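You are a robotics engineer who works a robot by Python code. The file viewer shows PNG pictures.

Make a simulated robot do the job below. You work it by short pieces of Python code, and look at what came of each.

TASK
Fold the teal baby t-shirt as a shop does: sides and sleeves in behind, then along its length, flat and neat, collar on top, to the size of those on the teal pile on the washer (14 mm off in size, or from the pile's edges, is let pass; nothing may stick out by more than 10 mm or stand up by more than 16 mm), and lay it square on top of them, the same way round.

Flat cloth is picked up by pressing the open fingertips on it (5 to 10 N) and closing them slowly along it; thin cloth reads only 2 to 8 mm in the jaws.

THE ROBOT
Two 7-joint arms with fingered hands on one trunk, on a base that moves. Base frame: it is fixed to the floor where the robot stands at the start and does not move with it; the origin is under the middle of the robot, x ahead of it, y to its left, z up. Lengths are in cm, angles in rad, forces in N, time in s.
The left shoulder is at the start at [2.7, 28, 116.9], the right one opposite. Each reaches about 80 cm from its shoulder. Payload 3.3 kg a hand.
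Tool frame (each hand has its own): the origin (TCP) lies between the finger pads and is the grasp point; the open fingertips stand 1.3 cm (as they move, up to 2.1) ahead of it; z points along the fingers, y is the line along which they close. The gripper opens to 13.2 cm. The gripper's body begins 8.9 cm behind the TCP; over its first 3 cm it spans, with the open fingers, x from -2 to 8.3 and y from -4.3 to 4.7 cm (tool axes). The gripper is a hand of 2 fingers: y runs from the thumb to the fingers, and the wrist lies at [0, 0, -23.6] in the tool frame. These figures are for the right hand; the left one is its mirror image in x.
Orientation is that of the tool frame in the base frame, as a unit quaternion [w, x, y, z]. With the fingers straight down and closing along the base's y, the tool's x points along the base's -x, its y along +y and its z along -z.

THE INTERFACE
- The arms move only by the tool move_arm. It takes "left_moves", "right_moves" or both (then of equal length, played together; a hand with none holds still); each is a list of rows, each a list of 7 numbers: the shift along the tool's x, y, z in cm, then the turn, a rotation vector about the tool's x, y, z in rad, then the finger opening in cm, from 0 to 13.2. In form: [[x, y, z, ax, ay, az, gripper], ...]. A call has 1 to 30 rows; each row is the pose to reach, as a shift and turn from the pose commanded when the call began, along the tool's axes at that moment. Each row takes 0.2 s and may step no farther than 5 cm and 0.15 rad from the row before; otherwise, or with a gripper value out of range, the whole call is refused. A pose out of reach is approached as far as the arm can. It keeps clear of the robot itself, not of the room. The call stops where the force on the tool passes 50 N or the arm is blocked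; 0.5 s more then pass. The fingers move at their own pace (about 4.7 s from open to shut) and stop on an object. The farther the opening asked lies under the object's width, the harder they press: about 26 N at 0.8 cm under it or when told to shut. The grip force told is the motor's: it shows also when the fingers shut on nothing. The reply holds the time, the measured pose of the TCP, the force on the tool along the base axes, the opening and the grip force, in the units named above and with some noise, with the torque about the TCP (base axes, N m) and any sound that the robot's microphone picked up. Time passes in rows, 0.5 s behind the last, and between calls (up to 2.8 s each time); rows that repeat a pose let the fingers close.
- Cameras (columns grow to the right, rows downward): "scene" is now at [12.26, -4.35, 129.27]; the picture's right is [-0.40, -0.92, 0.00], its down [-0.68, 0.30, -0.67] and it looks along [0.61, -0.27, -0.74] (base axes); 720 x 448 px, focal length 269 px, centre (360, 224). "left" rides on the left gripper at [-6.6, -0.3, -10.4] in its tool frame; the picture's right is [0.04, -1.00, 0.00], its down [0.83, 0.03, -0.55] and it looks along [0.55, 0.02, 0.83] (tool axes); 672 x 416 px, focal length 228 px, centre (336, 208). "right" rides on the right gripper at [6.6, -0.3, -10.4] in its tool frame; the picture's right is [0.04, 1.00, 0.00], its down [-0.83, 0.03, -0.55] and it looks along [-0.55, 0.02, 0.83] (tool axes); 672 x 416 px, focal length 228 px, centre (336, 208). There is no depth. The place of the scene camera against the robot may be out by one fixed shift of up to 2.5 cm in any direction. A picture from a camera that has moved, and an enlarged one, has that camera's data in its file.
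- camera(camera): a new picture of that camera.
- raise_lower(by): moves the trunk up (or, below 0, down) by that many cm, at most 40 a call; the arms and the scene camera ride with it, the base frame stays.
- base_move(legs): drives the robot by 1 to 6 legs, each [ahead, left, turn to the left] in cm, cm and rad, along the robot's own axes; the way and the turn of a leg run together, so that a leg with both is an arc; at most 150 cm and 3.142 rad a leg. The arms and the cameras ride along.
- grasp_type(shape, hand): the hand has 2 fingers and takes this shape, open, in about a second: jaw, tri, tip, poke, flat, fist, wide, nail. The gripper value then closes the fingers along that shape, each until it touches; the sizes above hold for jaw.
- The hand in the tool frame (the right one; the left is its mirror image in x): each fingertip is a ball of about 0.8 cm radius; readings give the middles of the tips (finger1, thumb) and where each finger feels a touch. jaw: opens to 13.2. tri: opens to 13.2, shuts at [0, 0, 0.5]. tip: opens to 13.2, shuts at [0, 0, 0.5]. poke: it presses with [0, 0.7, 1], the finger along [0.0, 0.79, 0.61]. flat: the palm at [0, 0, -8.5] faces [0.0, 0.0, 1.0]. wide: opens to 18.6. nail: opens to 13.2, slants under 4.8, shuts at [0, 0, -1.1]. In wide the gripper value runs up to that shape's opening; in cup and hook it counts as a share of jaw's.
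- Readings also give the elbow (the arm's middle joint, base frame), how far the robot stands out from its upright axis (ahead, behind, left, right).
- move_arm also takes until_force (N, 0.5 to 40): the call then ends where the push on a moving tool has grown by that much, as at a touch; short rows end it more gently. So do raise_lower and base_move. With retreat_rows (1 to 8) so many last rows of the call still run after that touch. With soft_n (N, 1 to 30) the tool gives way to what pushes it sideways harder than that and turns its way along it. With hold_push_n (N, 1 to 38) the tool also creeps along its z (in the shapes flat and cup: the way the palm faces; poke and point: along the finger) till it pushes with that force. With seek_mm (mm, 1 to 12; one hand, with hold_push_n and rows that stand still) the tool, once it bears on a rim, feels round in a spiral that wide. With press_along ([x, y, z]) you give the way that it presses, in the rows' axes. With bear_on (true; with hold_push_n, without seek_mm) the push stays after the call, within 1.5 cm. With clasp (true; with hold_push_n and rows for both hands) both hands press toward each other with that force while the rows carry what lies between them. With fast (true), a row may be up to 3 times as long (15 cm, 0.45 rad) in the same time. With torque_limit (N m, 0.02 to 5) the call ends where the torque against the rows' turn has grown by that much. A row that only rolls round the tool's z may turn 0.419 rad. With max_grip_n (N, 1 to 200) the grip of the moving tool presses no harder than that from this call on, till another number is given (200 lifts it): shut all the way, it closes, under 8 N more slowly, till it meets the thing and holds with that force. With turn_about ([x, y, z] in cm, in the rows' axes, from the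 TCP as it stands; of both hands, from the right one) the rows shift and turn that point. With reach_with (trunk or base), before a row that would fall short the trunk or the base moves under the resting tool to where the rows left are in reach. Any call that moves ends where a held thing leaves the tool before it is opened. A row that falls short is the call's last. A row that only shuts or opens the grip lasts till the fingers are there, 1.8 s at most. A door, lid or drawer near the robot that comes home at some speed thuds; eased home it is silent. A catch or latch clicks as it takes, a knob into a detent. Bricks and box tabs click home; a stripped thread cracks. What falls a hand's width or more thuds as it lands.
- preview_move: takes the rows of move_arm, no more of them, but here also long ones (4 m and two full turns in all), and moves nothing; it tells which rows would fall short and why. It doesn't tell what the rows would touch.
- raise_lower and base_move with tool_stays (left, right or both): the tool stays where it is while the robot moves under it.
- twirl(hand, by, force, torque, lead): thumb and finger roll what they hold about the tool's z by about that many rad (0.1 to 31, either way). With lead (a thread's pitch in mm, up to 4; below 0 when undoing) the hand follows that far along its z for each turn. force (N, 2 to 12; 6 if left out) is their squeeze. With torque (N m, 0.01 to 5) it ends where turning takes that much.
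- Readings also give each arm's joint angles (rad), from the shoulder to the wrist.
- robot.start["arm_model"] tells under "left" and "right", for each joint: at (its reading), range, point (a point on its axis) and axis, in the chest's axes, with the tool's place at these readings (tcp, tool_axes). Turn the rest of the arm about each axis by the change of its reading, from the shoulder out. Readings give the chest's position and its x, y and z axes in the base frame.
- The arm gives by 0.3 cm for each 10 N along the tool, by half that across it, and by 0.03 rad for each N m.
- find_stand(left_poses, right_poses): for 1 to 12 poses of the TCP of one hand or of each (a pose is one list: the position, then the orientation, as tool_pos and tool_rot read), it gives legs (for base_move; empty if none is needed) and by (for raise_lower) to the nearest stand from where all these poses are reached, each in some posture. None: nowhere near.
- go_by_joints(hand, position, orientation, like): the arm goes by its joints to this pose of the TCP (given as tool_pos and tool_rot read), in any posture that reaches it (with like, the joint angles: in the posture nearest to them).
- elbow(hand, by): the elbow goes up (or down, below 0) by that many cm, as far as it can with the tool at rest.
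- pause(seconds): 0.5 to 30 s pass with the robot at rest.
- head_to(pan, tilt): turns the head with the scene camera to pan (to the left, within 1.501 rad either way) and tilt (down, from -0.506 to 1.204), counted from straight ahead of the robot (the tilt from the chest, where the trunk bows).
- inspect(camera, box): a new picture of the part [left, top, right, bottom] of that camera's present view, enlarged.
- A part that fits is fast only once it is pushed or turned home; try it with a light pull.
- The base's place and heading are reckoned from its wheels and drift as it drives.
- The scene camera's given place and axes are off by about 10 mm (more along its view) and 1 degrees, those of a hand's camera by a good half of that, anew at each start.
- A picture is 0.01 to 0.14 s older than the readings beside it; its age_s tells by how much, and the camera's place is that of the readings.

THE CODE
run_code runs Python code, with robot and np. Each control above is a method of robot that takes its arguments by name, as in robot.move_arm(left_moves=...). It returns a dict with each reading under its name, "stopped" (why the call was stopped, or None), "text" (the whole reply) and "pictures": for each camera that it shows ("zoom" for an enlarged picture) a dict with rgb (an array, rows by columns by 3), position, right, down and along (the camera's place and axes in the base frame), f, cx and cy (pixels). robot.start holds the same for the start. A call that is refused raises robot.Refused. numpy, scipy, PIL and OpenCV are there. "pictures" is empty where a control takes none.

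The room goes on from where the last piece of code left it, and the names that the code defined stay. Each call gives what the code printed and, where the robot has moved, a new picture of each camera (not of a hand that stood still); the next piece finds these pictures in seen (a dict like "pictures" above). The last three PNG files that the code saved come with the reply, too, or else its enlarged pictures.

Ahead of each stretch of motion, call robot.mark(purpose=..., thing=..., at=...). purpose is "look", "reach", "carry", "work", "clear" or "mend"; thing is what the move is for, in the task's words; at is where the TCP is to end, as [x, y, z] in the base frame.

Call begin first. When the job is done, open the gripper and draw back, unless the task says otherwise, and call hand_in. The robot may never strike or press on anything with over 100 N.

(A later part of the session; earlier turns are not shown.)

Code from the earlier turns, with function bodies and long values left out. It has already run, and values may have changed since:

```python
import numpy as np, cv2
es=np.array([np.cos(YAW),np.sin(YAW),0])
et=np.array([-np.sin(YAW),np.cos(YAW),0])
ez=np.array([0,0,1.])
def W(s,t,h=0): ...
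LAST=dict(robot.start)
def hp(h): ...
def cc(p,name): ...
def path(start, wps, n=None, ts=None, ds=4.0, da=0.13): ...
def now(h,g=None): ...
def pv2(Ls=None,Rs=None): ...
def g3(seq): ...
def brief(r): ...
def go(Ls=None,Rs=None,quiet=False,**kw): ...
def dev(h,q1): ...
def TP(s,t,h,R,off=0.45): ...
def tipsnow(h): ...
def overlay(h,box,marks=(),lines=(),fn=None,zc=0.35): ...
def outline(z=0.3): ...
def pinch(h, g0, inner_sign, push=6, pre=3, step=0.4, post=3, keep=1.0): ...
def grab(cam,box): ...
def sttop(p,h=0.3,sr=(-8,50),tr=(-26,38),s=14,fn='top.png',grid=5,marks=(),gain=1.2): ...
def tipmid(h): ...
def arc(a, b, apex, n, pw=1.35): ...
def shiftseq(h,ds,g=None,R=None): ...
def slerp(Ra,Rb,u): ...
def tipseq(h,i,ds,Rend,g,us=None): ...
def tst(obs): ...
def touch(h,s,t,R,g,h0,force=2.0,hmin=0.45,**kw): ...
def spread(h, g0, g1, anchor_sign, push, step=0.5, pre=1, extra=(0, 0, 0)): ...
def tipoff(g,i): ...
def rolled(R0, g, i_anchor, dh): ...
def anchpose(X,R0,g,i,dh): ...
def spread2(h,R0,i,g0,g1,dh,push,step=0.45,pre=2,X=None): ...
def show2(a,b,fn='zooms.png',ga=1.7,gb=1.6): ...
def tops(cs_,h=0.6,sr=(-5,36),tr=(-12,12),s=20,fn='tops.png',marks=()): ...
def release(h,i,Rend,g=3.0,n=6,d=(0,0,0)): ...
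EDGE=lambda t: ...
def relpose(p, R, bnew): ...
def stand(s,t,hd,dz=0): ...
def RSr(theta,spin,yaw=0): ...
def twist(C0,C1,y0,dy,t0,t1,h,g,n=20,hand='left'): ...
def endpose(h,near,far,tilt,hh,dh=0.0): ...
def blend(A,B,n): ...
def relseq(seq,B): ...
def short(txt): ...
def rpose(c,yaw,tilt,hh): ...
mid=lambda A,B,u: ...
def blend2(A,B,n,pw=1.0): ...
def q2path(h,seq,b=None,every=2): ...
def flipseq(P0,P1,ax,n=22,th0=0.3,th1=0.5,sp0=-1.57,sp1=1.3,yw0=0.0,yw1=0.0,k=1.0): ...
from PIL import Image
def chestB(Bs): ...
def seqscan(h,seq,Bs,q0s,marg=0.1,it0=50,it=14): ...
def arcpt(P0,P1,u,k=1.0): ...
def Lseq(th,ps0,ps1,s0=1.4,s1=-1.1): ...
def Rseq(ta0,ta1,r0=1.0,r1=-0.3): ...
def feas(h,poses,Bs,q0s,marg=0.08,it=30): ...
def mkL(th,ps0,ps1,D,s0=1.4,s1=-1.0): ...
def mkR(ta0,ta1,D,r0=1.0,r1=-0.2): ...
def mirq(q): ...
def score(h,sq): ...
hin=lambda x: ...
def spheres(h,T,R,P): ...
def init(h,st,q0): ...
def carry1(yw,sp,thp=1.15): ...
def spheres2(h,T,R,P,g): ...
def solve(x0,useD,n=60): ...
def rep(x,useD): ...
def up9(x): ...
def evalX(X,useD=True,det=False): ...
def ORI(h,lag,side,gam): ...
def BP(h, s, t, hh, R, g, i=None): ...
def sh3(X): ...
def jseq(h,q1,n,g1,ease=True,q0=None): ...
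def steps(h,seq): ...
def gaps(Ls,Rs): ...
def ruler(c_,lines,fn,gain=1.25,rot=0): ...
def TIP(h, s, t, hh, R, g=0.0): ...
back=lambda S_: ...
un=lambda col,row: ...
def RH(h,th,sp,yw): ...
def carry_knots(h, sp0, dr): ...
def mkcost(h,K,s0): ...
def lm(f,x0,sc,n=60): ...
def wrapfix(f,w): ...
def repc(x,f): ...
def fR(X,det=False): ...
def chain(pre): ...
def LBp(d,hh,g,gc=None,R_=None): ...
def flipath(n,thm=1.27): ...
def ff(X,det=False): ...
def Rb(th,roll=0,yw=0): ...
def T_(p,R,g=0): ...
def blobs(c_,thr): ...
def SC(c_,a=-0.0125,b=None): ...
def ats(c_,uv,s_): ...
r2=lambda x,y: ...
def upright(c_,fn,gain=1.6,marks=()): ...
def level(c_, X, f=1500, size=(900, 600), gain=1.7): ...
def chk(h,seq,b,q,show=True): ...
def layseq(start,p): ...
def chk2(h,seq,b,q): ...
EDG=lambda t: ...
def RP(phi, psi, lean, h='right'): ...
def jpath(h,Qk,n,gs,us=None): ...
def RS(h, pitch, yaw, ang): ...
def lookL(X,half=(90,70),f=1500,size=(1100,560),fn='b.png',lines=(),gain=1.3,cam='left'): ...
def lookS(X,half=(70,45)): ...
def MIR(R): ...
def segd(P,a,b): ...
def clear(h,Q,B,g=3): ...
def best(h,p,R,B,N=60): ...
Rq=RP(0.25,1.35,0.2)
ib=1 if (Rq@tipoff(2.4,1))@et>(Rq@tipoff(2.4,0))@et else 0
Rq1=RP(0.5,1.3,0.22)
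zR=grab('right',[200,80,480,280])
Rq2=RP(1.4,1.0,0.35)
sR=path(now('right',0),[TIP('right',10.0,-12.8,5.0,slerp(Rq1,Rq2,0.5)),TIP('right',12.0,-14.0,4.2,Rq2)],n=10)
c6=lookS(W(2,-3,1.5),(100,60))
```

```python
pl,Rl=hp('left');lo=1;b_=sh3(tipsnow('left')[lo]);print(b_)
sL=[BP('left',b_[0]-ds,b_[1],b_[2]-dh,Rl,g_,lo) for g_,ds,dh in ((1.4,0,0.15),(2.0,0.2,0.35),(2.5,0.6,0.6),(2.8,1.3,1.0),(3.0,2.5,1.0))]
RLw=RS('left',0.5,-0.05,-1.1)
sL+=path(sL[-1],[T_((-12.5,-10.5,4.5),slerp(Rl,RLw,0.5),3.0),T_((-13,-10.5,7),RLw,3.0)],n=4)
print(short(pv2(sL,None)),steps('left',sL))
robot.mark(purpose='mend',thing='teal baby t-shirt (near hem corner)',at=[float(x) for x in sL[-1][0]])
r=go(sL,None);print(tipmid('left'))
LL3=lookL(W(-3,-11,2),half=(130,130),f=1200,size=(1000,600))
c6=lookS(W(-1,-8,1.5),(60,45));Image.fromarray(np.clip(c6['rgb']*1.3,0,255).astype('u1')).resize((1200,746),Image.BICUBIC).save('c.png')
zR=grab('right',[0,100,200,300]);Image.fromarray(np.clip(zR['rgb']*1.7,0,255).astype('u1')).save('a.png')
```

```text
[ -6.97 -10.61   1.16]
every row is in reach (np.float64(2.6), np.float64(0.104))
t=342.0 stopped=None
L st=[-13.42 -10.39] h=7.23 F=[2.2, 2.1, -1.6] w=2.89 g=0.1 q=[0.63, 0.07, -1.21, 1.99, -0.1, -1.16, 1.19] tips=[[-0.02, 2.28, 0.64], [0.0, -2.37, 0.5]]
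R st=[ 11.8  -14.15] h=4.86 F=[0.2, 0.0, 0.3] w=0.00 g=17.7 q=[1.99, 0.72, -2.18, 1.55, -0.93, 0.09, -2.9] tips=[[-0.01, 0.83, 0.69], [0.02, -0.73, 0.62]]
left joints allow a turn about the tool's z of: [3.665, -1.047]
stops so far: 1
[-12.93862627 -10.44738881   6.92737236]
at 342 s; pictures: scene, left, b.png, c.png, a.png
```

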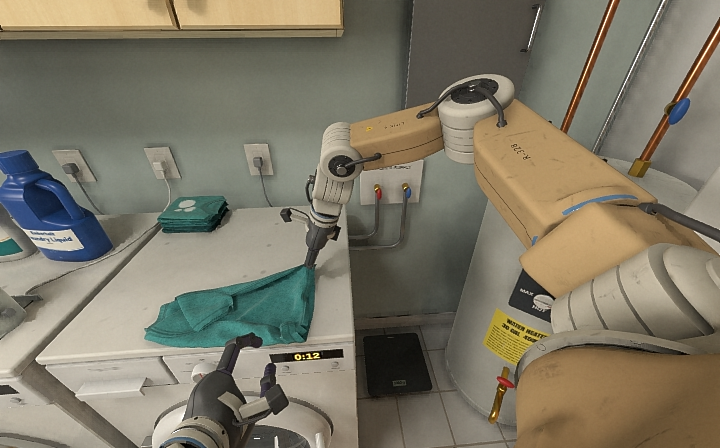

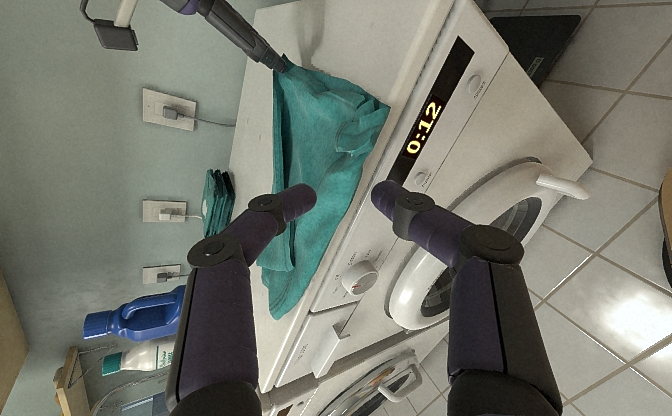

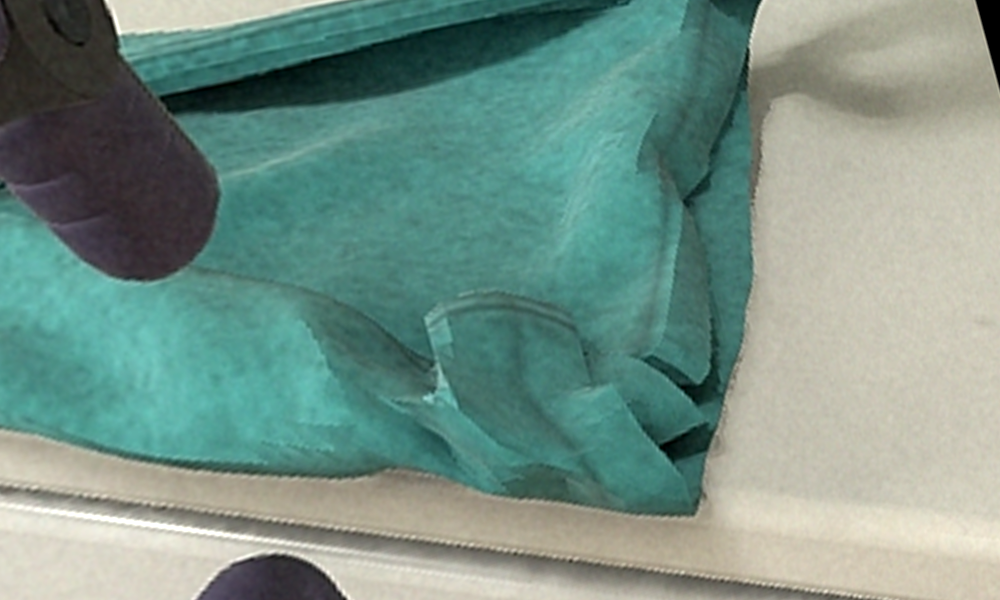

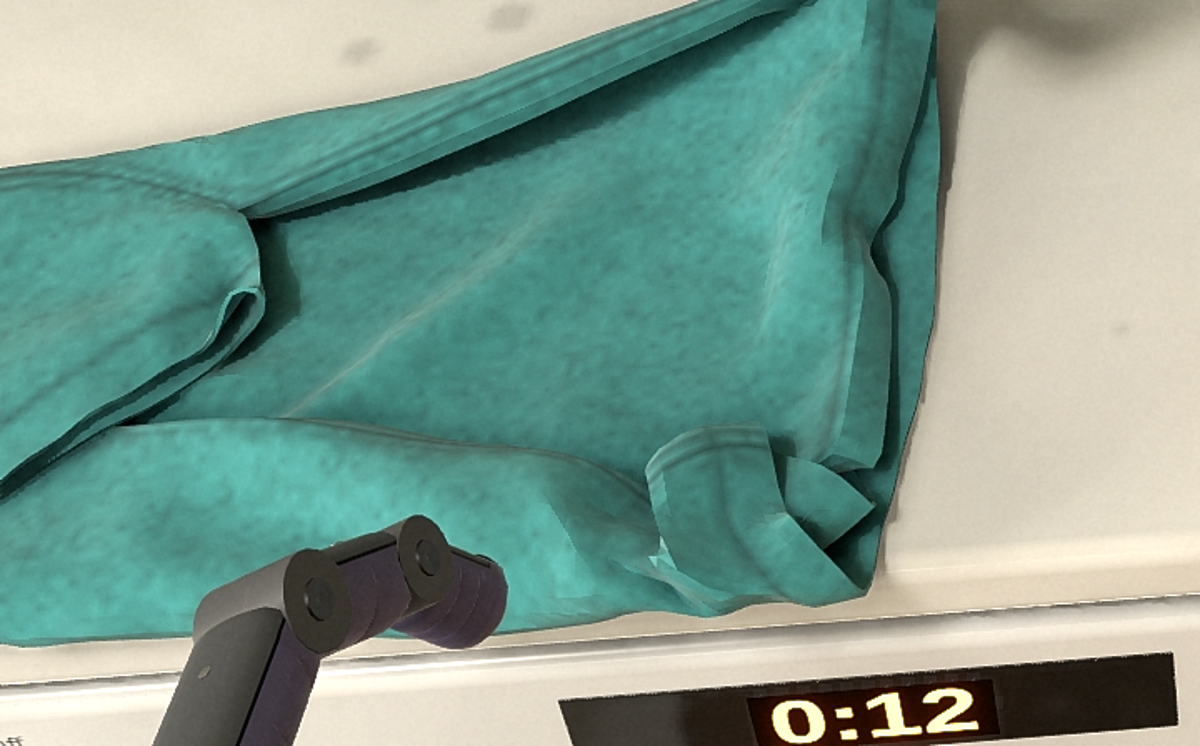

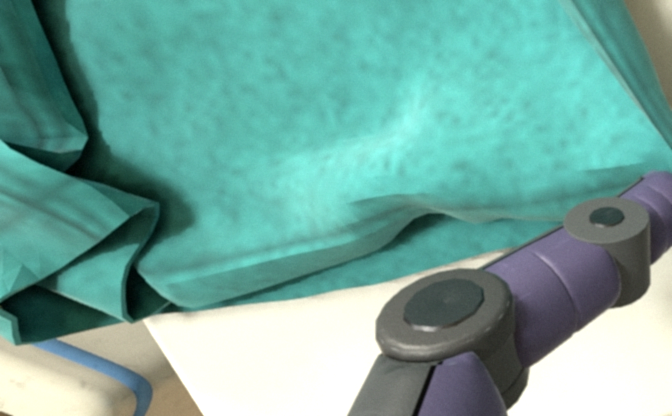

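```python
Rq3=RP(1.3,1.9,0.25)
sR=path(now('right',0),[TIP('right',10.3,-14.6,5.0,slerp(Rq2,Rq3,0.25)),TIP('right',7.8,-15.0,5.2,slerp(Rq2,Rq3,0.55)),TIP('right',5.3,-15.3,4.0,slerp(Rq2,Rq3,0.85)),TIP('right',3.9,-15.5,2.3,Rq3)],n=13)
print(short(pv2(None,sR)),steps('right',sR),gaps([now('left')]*13,sR)[0].min())
robot.mark(purpose='mend',thing='teal baby t-shirt (far side flap)',at=[float(x) for x in sR[-1][0]])
r=go(None,sR);print(tipmid('right'))
LL3=lookL(W(2,-12,1.5),half=(130,130),f=1200,size=(1000,600))
c6=lookS(W(0,0,1),(112,66));sttop(c6,h=1.0,sr=(-12,14),tr=(-20,22),s=26,fn='c.png',grid=2)
zR=grab('right',[120,0,560,280]);Image.fromarray(np.clip(zR['rgb']*1.5,0,255).astype('u1')).save('a.png')
```

```text
every row is in reach (np.float64(0.82), np.float64(0.025)) 12.9
t=344.8 stopped=None
L st=[-13.42 -10.44] h=7.23 F=[2.2, 1.9, -1.8] w=2.89 g=0.0 q=[0.62, 0.07, -1.2, 1.99, -0.11, -1.16, 1.19] tips=[[-0.02, 2.28, 0.64], [0.0, -2.37, 0.5]]
R st=[  3.98 -15.65] h=2.92 F=[0.2, 0.0, 0.6] w=0.00 g=18.1 q=[1.96, 0.73, -2.14, 1.62, -0.97, 0.29, -2.73] tips=[[-0.01, 0.83, 0.69], [0.02, -0.73, 0.62]]
right joints allow a turn about the tool's z of: [5.934, -0.349]
stops so far: 1
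[  3.97393263 -15.50390266   2.27931   ]
at 345 s; pictures: scene, right, b.png, c.png, a.png
```

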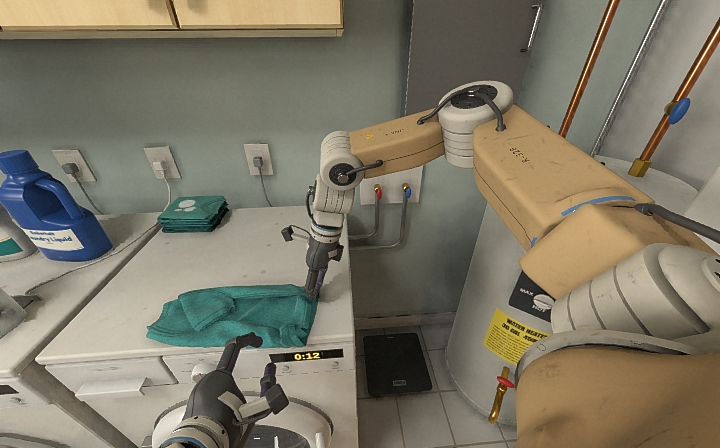

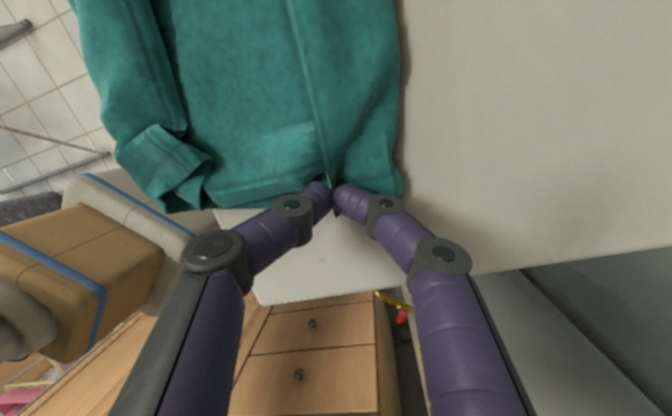

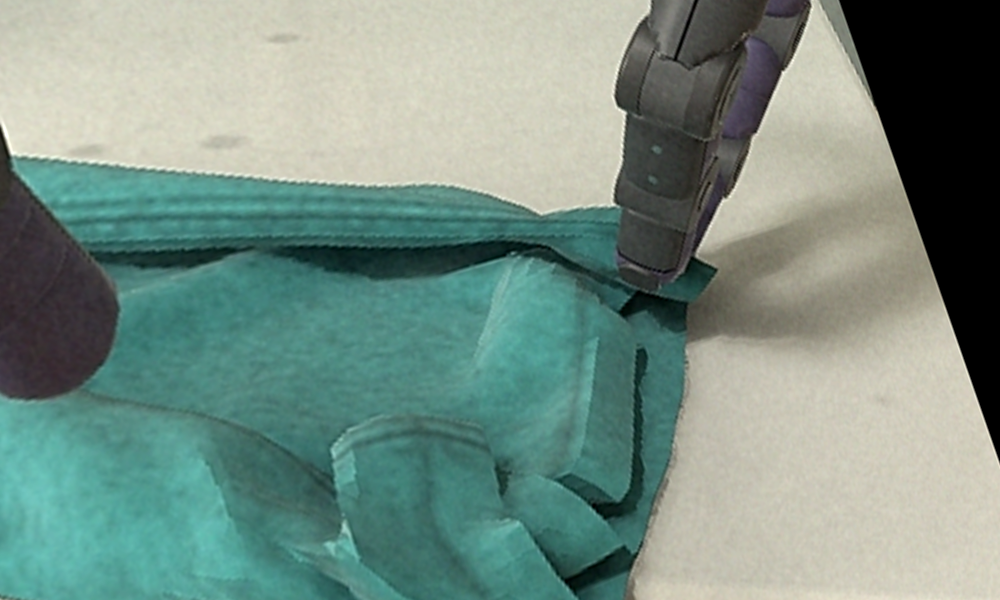

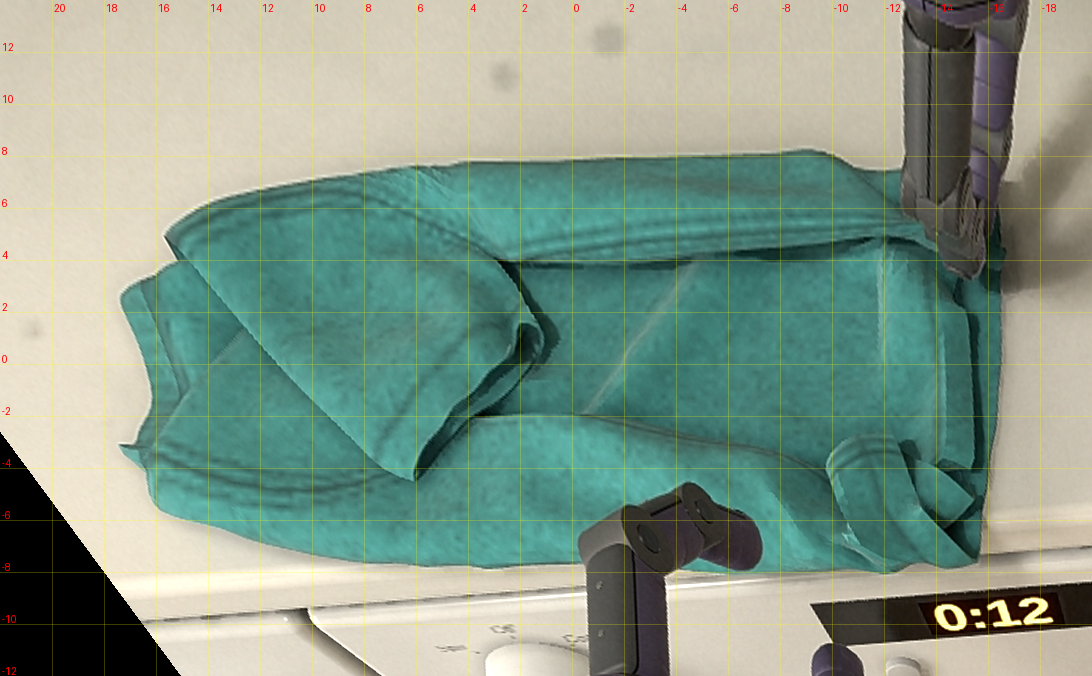

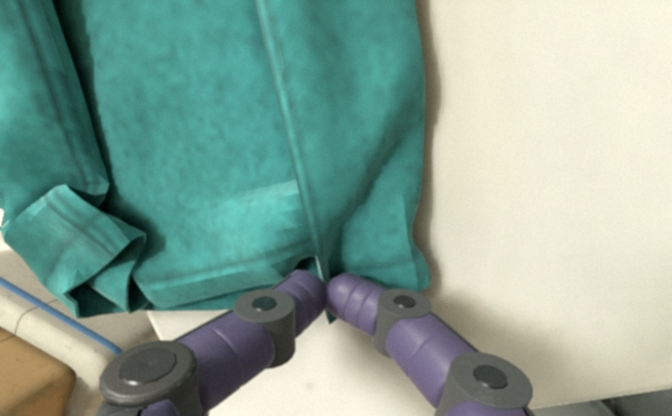

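```python
sR=path(now('right',0),[TIP('right',3.2,-15.5,2.3,Rq3),TIP('right',2.8,-15.45,1.8,Rq3)],n=3)
fb=0 if (Rq3@tipoff(1,0))@es>(Rq3@tipoff(1,1))@es else 1
bb=sh3(sR[-1][0]+Rq3@tipoff(0,fb));print(fb,bb)
sR+=[BP('right',bb[0],bb[1],bb[2]+dh,Rq3,g_,fb) for g_,dh in ((1.3,0.1),(1.6,0.3),(1.9,0.8),(2.2,2.0))]
Rn1=RP(1.2,1.6,0.3)
sR+=path(sR[-1],[T_((-0.5,-14,6.5),slerp(Rq3,Rn1,0.6),2.4),T_((-2.5,-12.5,6.5),Rn1,2.5)],n=4)
print(short(pv2(None,sR)),steps('right',sR),gaps([now('left')]*len(sR),sR)[0].min())
robot.mark(purpose='mend',thing='teal baby t-shirt (near hem corner)',at=[float(x) for x in sR[-1][0]])
r=go(None,sR);print(tipmid('right'))
LL3=lookL(W(-2,-12,1.5),half=(130,130),f=1200,size=(1000,600))
c6=lookS(W(0,-10,1),(62,46));Image.fromarray(np.clip(c6['rgb']*1.3,0,255).astype('u1')).save('c.png')
zR=grab('right',[200,20,520,220]);Image.fromarray(np.clip(zR['rgb']*1.5,0,255).astype('u1')).save('a.png')
```

```text
0 [  3.48 -15.67   1.87]
every row is in reach (np.float64(1.75), np.float64(0.034)) 5.0
t=347.4 stopped=None
L st=[-13.43 -10.43] h=7.23 F=[2.1, 1.9, -1.9] w=2.89 g=0.1 q=[0.62, 0.07, -1.2, 1.99, -0.11, -1.16, 1.19] tips=[[-0.02, 2.28, 0.64], [0.0, -2.37, 0.5]]
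R st=[ -2.54 -12.64] h=6.93 F=[0.5, 0.0, 0.4] w=2.53 g=0.1 q=[2.02, 0.69, -2.01, 1.91, -1.03, 0.13, -2.31] tips=[[-0.04, 1.98, 0.52], [-0.05, -2.03, 0.39]]
right joints allow a turn about the tool's z of: [5.411, -0.698]
stops so far: 1
[ -2.58563815 -12.54466522   6.48524489]
at 347 s; pictures: scene, right, b.png, c.png, a.png
```

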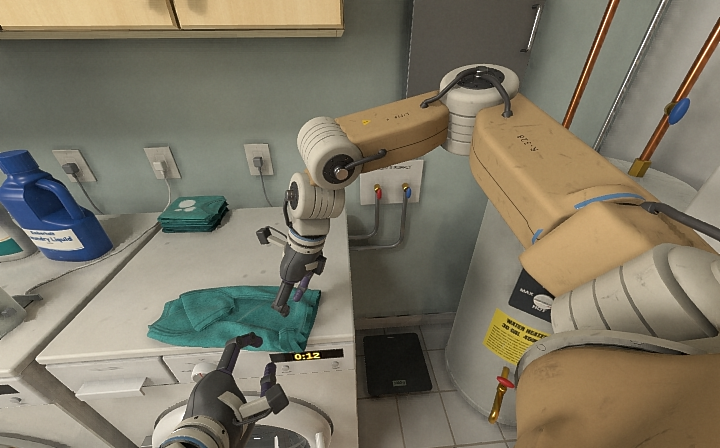

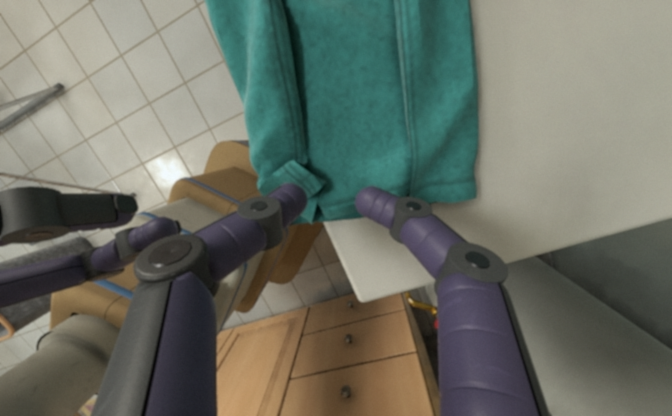

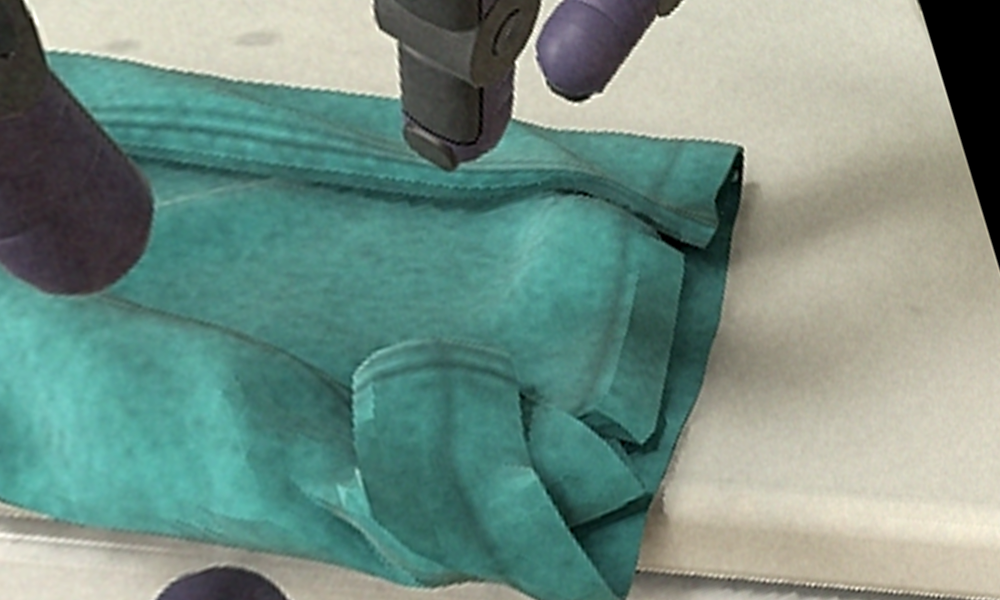

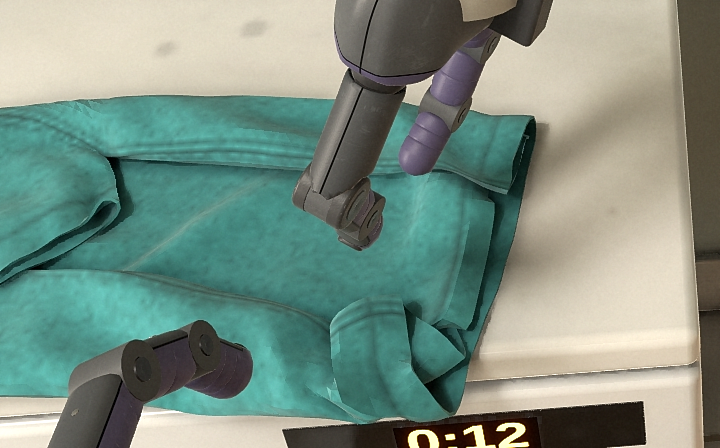

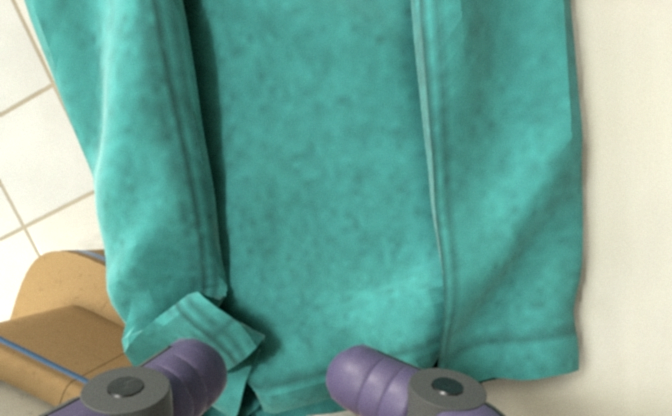

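```python
print('seam end',tst([(zR,264,340),(c6,403,300)]),tst([(LL3,510,352),(c6,403,300)]))
print('seam kink',tst([(zR,195,293),(c6,335,315)]),tst([(LL3,360,368),(c6,335,315)]))
print('near fold corner',tst([(LL3,628,598),(c6,455,414)]),'back layer corner',tst([(LL3,645,490),(c6,465,362)]))
print('far fold corner',tst([(zR,577,372),(c6,534,117)]),'far flap corner',tst([(LL3,706,246),(c6,508,192)]))
print('flap ridge',tst([(zR,228,290),(c6,325,300)]))
sttop(c6,h=2.0,sr=(-12,10),tr=(-20,-2),s=40,fn='c.png',grid=1)
```

```text
seam end (array([ -3.75, -12.44,   1.05]), array([0.11, 0.11])) (array([ -4.33, -12.71,   1.96]), array([0.09, 0.09]))
seam kink (array([ -5.2 , -10.13,   2.13]), array([0.17, 0.17])) (array([-4.71, -9.98,  1.51]), array([0.08, 0.08]))
near fold corner (array([ -8.08, -15.3 ,   0.15]), array([0.05, 0.05])) back layer corner (array([ -6.28, -15.41,   0.81]), array([0.1, 0.1]))
far fold corner (array([  6.26, -16.67,   1.09]), array([0.04, 0.04])) far flap corner (array([  2.08, -15.96,   0.75]), array([0.02, 0.02]))
flap ridge (array([-4.3 , -9.96,  2.03]), array([0.29, 0.29]))
at 347 s; pictures: c.png
```

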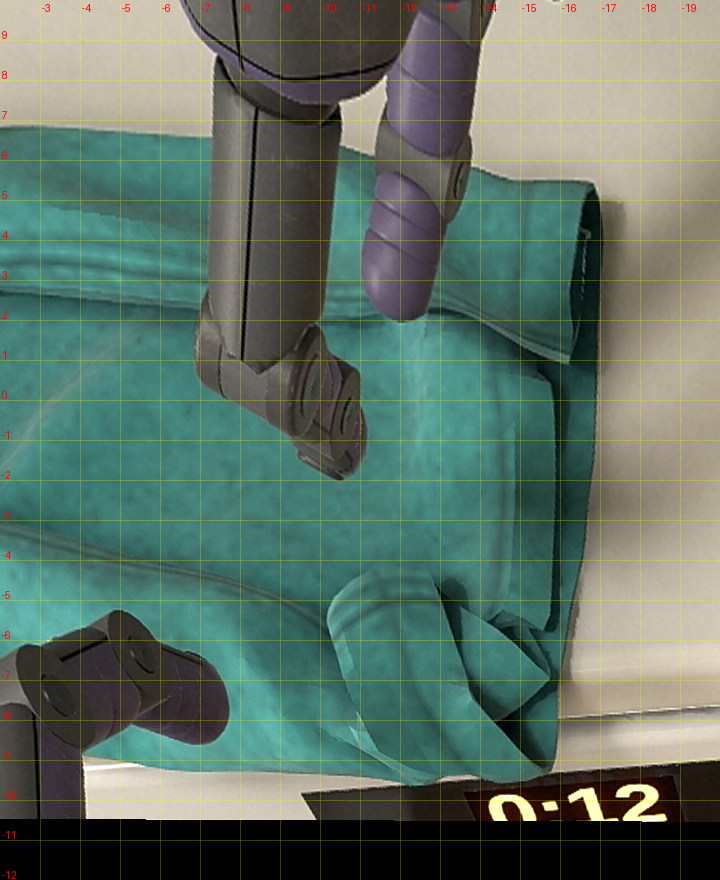

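```python
Rn2=RP(1.5,2.75,0.48)
fb=0 if (Rn2@tipoff(1,0))@es>(Rn2@tipoff(1,1))@es else 1
print(fb,[(Rn2@tipoff(2.2,i)@np.c_[es,et,ez]).round(2) for i in (0,1)])
sR=path(now('right'),[BP('right',-1.6,-11.8,3.6,slerp(Rn1,Rn2,0.75),2.3,fb),BP('right',-2.5,-11.7,1.45,Rn2,2.2,fb)],n=7,ts=[4,7])
sR2=[BP('right',s_,-11.7,h_,Rn2,g_,fb) for s_,h_,g_ in ((-3.1,1.35,2.0),(-3.6,1.35,1.7),(-3.9,1.4,1.3))]+[BP('right',s_,-11.7,h_,Rn2,g_,fb)[:2]+(0,) for s_,h_,g_ in ((-4.0,1.5,0.85),(-4.05,1.55,0.5),(-4.05,1.6,0.2),(-4.05,1.6,0.1),(-4.05,1.6,0.1),(-4.05,1.6,0.1))]
ok=short(pv2(None,sR+sR2));print(ok,steps('right',sR),gaps([now('left')]*len(sR+sR2),sR+sR2)[0].min(),q2path('right',sR)[-1].round(2))
if ok=='every row is in reach':
    robot.mark(purpose='mend',thing='teal baby t-shirt (near hem corner)',at=[float(x) for x in sR2[-1][0]])
    r=go(None,sR+sR2,max_grip_n=18);print([sh3(x) for x in tipsnow('right')])
    LL3=lookL(W(-4,-12,1.8),half=(90,100),f=1700,size=(1000,600))
    c6=lookS(W(-3,-12,1),(40,28));Image.fromarray(np.clip(c6['rgb']*1.3,0,255).astype('u1')).save('c.png')
    zR=grab('right',[230,110,440,250]);Image.fromarray(np.clip(zR['rgb']*1.5,0,255).astype('u1')).save('a.png')
```

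```text
0 [array([ 1.46,  0.03, -1.24]), array([-1.96,  0.14,  0.43])]
every row is in reach (np.float64(0.77), np.float64(0.095)) 4.6 [ 1.83  0.54 -2.12  1.36 -0.93  0.7  -2.91]
t=350.7 stopped=None
L st=[-13.42 -10.43] h=7.23 F=[2.2, 2.0, -2.0] w=2.89 g=0.0 q=[0.63, 0.07, -1.21, 1.99, -0.1, -1.16, 1.19] tips=[[-0.02, 2.28, 0.64], [0.0, -2.37, 0.5]]
R st=[ -4.52 -11.67] h=2.32 F=[0.3, -0.2, 0.6] w=0.89 g=18.3 q=[1.83, 0.56, -2.1, 1.41, -0.93, 0.67, -2.89] tips=[[0.0, 0.55, 0.14], [-0.07, -0.86, 0.32]]
left_mean force: [2.31, 2.08, -1.97]
right_mean force: [0.19, -0.1, 0.49]
right joints allow a turn about the tool's z of: [6.109, -0.349]
stops so far: 1
[array([ -4.08, -11.66,   1.96]), array([ -5.43, -11.66,   2.4 ])]
at 352 s; pictures: scene, right, b.png, c.png, a.png
```

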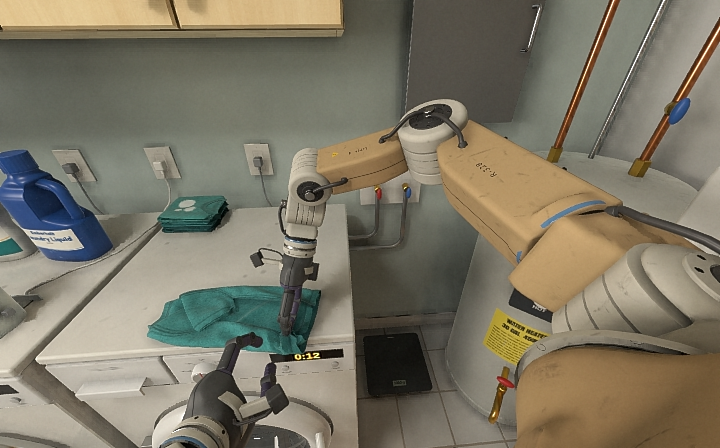

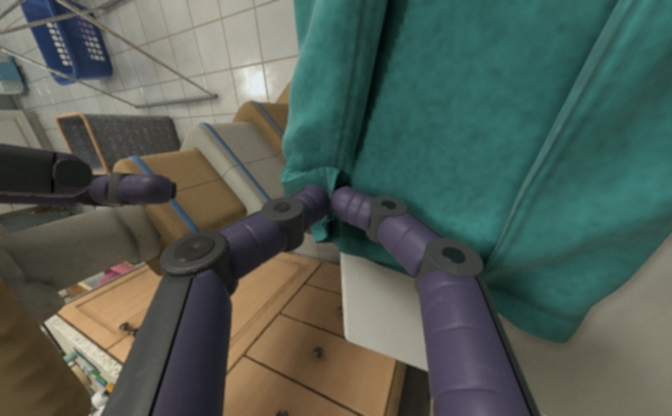

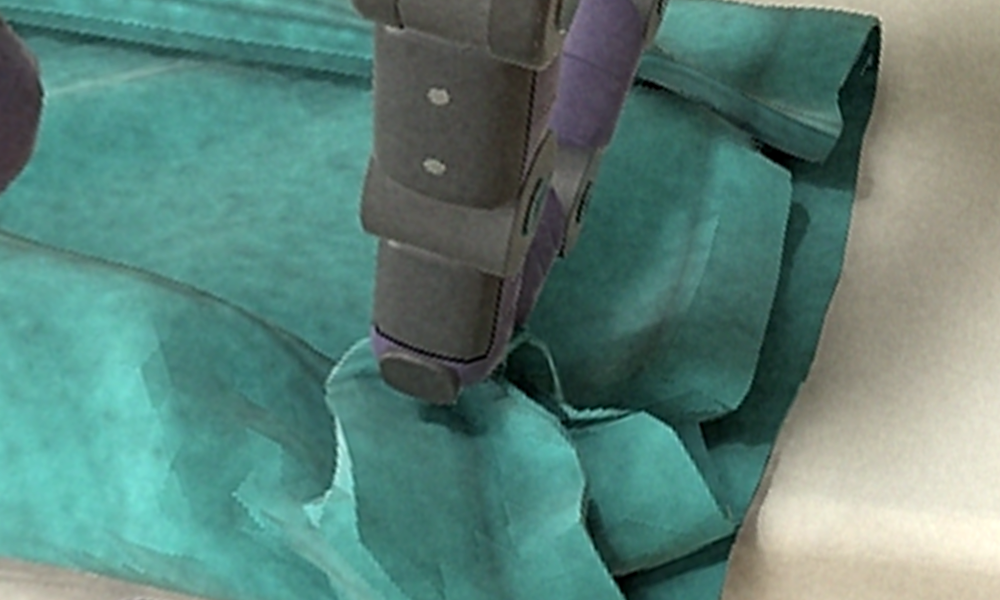

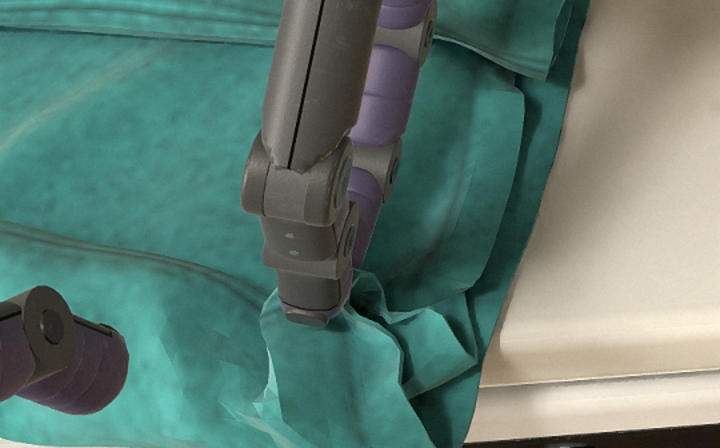

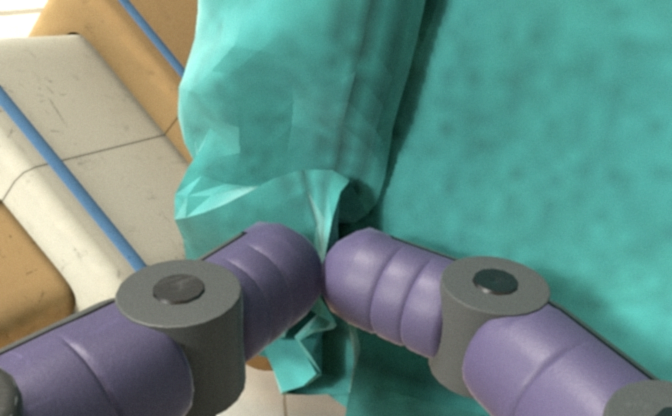

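```python
Rn3=RP(1.45,2.7,0.42)
sR=path(now('right',0),[TIP('right',-4.6,-12.6,3.4,Rn2),TIP('right',-3.9,-14.6,3.5,Rn3),TIP('right',-3.1,-15.9,2.6,Rn3)],n=9)
print(short(pv2(None,sR)))
robot.mark(purpose='mend',thing='teal baby t-shirt (near hem corner)',at=[float(x) for x in sR[-1][0]])
r=go(None,sR);print([sh3(x) for x in tipsnow('right')])
LL3=lookL(W(-3,-13,1.8),half=(120,120),f=1300,size=(1000,600))
c6=lookS(W(0,0,1),(112,66));sttop(c6,h=1.0,sr=(-12,12),tr=(-22,20),s=26,fn='c.png',grid=2)
zR=grab('right',[200,60,560,300]);Image.fromarray(np.clip(zR['rgb']*1.5,0,255).astype('u1')).save('a.png')
```

```text
every row is in reach
t=356.8 stopped=None
L st=[-13.43 -10.45] h=7.24 F=[2.1, 1.9, -1.9] w=2.89 g=0.0 q=[0.62, 0.07, -1.2, 1.99, -0.1, -1.16, 1.19] tips=[[-0.02, 2.28, 0.64], [0.0, -2.37, 0.5]]
R st=[ -2.89 -15.95] h=2.79 F=[-0.1, 0.3, 0.5] w=0.84 g=17.3 q=[1.89, 0.69, -2.11, 1.56, -0.98, 0.58, -2.85] tips=[[-0.01, 0.68, 0.32], [-0.07, -0.86, 0.32]]
right joints allow a turn about the tool's z of: [5.934, -0.349]
stops so far: 1
[array([ -2.39, -15.96,   2.23]), array([ -3.81, -15.88,   2.82])]
at 358 s; pictures: scene, right, b.png, c.png, a.png
```

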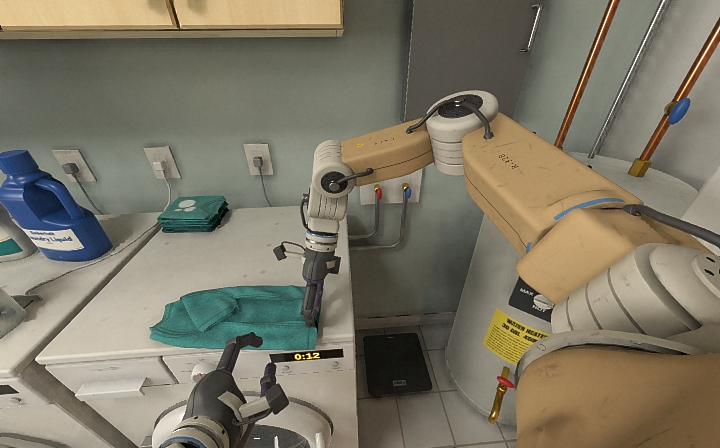

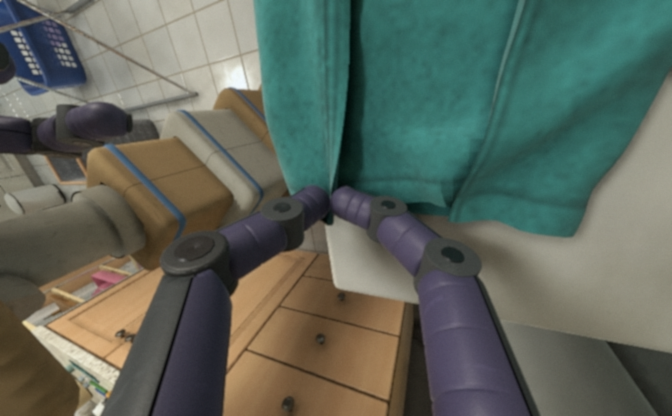

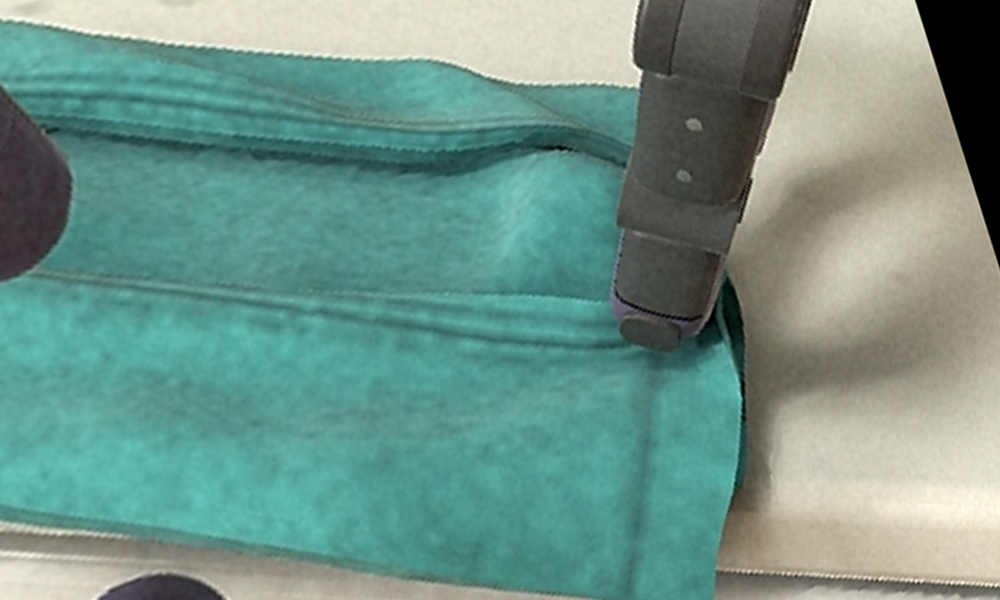

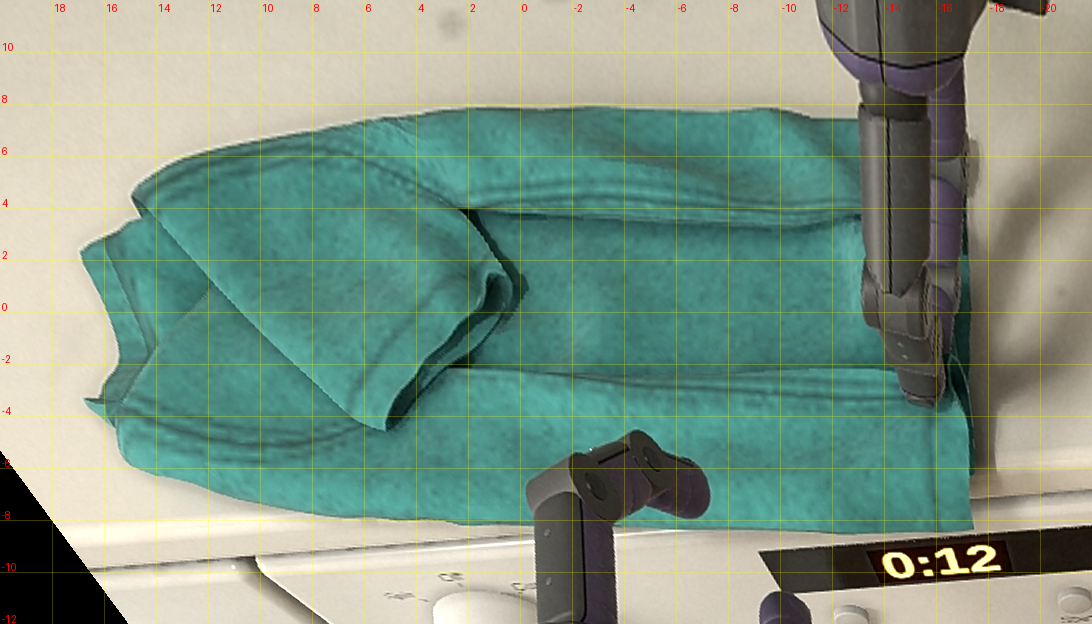

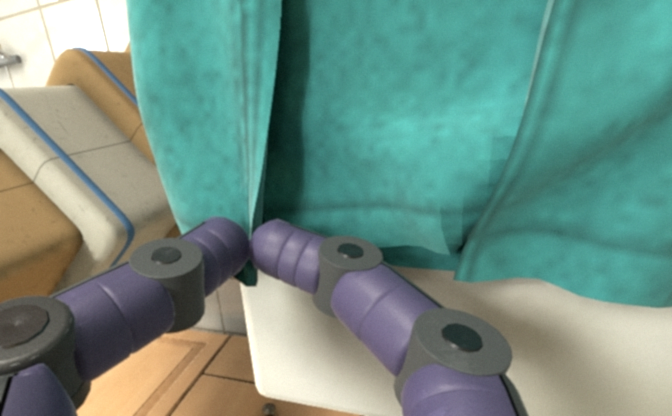

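```python
for bs,bt,hd in [(-49,-22,0.87),(-49,-18,0.87),(-49,-15,0.87),(-46,-18,0.87),(-46,-21,0.87),(-49,-15,0.7),(-46,-15,0.7)]:
    B=stand(bs,bt,hd,0.25)
    print(bs,bt,hd)
    print('   R',best('right',W(4,14.5,2),RP(0.0,0.0,0.4),B),'\n   R2',best('right',W(4,14.5,2),RP(0.0,-0.35,0.55),B))
    print('   L',best('left',W(-5.3,14.5,1.8),RS('left',0.65,-0.1,0.3),B))
```

```text
-49 -22 0.87
   R None 
   R2 None
   L (np.float64(7.8), array([ 0.88,  0.03, -0.7 ,  1.17, -0.76, -0.61,  2.61]), np.float64(26.3), np.float64(6.6), np.float64(6.3))
-49 -18 0.87
   R (np.float64(3.1), array([ 1.19, -0.24, -0.52,  0.55, -0.02, -1.56,  2.83]), np.float64(25.5), np.float64(8.7), np.float64(3.9)) 
   R2 None
   L (np.float64(8.6), array([ 1.59,  0.06, -2.11,  1.34, -0.19, -0.27, -2.49]), np.float64(26.3), np.float64(6.6), np.float64(8.4))
-49 -15 0.87
   R (np.float64(5.2), array([ 1.18, -0.14, -0.4 ,  0.66, -0.87, -1.63, -2.74]), np.float64(25.5), np.float64(8.7), np.float64(5.6)) 
   R2 (np.float64(2.3), array([ 1.23, -0.29, -0.7 ,  0.43, -0.01, -1.63,  2.89]), np.float64(21.4), np.float64(7.8), np.float64(3.1))
   L (np.float64(8.3), array([ 1.59,  0.01, -2.09,  1.39, -0.23, -0.35, -2.45]), np.float64(26.3), np.float64(6.6), np.float64(7.8))
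-46 -18 0.87
   R (np.float64(3.2), array([ 1.27, -0.24, -0.5 ,  0.47, -0.72, -1.53, -2.78]), np.float64(25.5), np.float64(8.7), np.float64(4.2)) 
   R2 None
   L (np.float64(8.6), array([ 1.6 ,  0.15, -2.1 ,  1.51, -0.19, -0.36, -2.51]), np.float64(26.3), np.float64(6.6), np.float64(9.7))
-46 -21 0.87
   R None 
   R2 None
   L (np.float64(8.0), array([ 1.63,  0.18, -2.16,  1.46, -0.13, -0.27, -2.51]), np.float64(26.3), np.float64(6.6), np.float64(10.0))
-49 -15 0.7
   R None 
   R2 None
   L (np.float64(8.6), array([ 1.59,  0.25, -2.06,  1.63, -0.25, -0.53, -2.45]), np.float64(25.3), np.float64(6.6), np.float64(10.9))
-46 -15 0.7
   R None 
   R2 None
   L (np.float64(8.6), array([ 1.57,  0.34, -2.05,  1.77, -0.25, -0.62, -2.48]), np.float64(24.6), np.float64(6.6), np.float64(11.9))
at 358 s; pictures: none, as the robot has not moved
```

```python
sR=path(now('right',0),[TIP('right',-2.5,-16.0,2.3,Rn3),TIP('right',-2.3,-16.0,1.95,Rn3)],n=3)
nb=1;bb=sh3(sR[-1][0]+Rn3@np.array(LAST['right_fingertips'][nb]));print(bb)
sR+=[BP('right',bb[0],bb[1],bb[2]+dh,Rn3,g_,nb) for g_,dh in ((1.3,0.35),(1.7,0.7),(2.0,1.3),(2.2,2.6))]
Rs0=RP(0.1,0.6,0.42)
sR+=path(sR[-1],[T_((0,-12,8),slerp(Rn3,Rs0,0.3),2.4),T_((4.5,1.5,10),Rs0,2.5)],n=12)
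sL=[now('left')]*5+path(now('left'),[T_((-14,-3,9),slerp(hp('left')[1],RS('left',0.45,-0.1,0.6),0.5),2.7),T_((-12,6.5,8.5),RS('left',0.45,-0.1,0.6),2.6)],n=14)
ok=short(pv2(sL,sR));print(ok,steps('right',sR),steps('left',sL),gaps(sL,sR)[0].min(),q2path('right',sR)[-1].round(2),q2path('left',sL)[-1].round(2))
if ok=='every row is in reach':
    robot.mark(purpose='mend',thing='teal baby t-shirt (shoulders)',at=[float(x) for x in sR[-1][0]])
    r=go(sL,sR);print(tipmid('right'),tipmid('left'))
    c6=lookS(W(0,0,1),(112,66));sttop(c6,h=1.0,sr=(-12,12),tr=(-22,20),s=26,fn='c.png',grid=2)
    fr=cc(robot.camera(camera='right')['pictures']['right'],'right');sttop(fr,h=1.0,sr=(-12,12),tr=(-22,20),s=26,fn='a.png',grid=2,gain=1.4)
```

```text
[ -3.01 -15.96   2.24]
every row is in reach (np.float64(2.0), np.float64(0.12)) (np.float64(1.57), np.float64(0.121)) 8.9 [ 1.91  0.1  -1.97  1.07 -1.23  0.06 -1.46] [ 0.45 -0.38  0.16  1.71 -1.25 -1.06  2.53]
t=365.4 stopped=None
L st=[-12.44   6.52] h=8.54 F=[1.7, 2.1, -1.6] w=2.64 g=0.1 q=[0.47, -0.16, -0.09, 1.76, -1.15, -0.92, 2.75] tips=[[0.04, 2.07, 0.49], [0.06, -2.17, 0.48]]
R st=[4.21 1.44] h=10.57 F=[0.3, -0.3, 0.3] w=2.32 g=0.0 q=[1.93, 0.11, -1.95, 1.1, -1.23, 0.05, -1.45] tips=[[-0.03, 2.0, 0.54], [0.04, -2.04, 0.47]]
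left joints allow a turn about the tool's z of: [6.283, 0.0]
right joints allow a turn about the tool's z of: [4.538, -1.92]
stops so far: 1
[ 4.37926722  1.58370712 10.11589505] [-12.01808278   6.41330636   8.31872897]
at 365 s; pictures: scene, right, left, c.png, a.png
```

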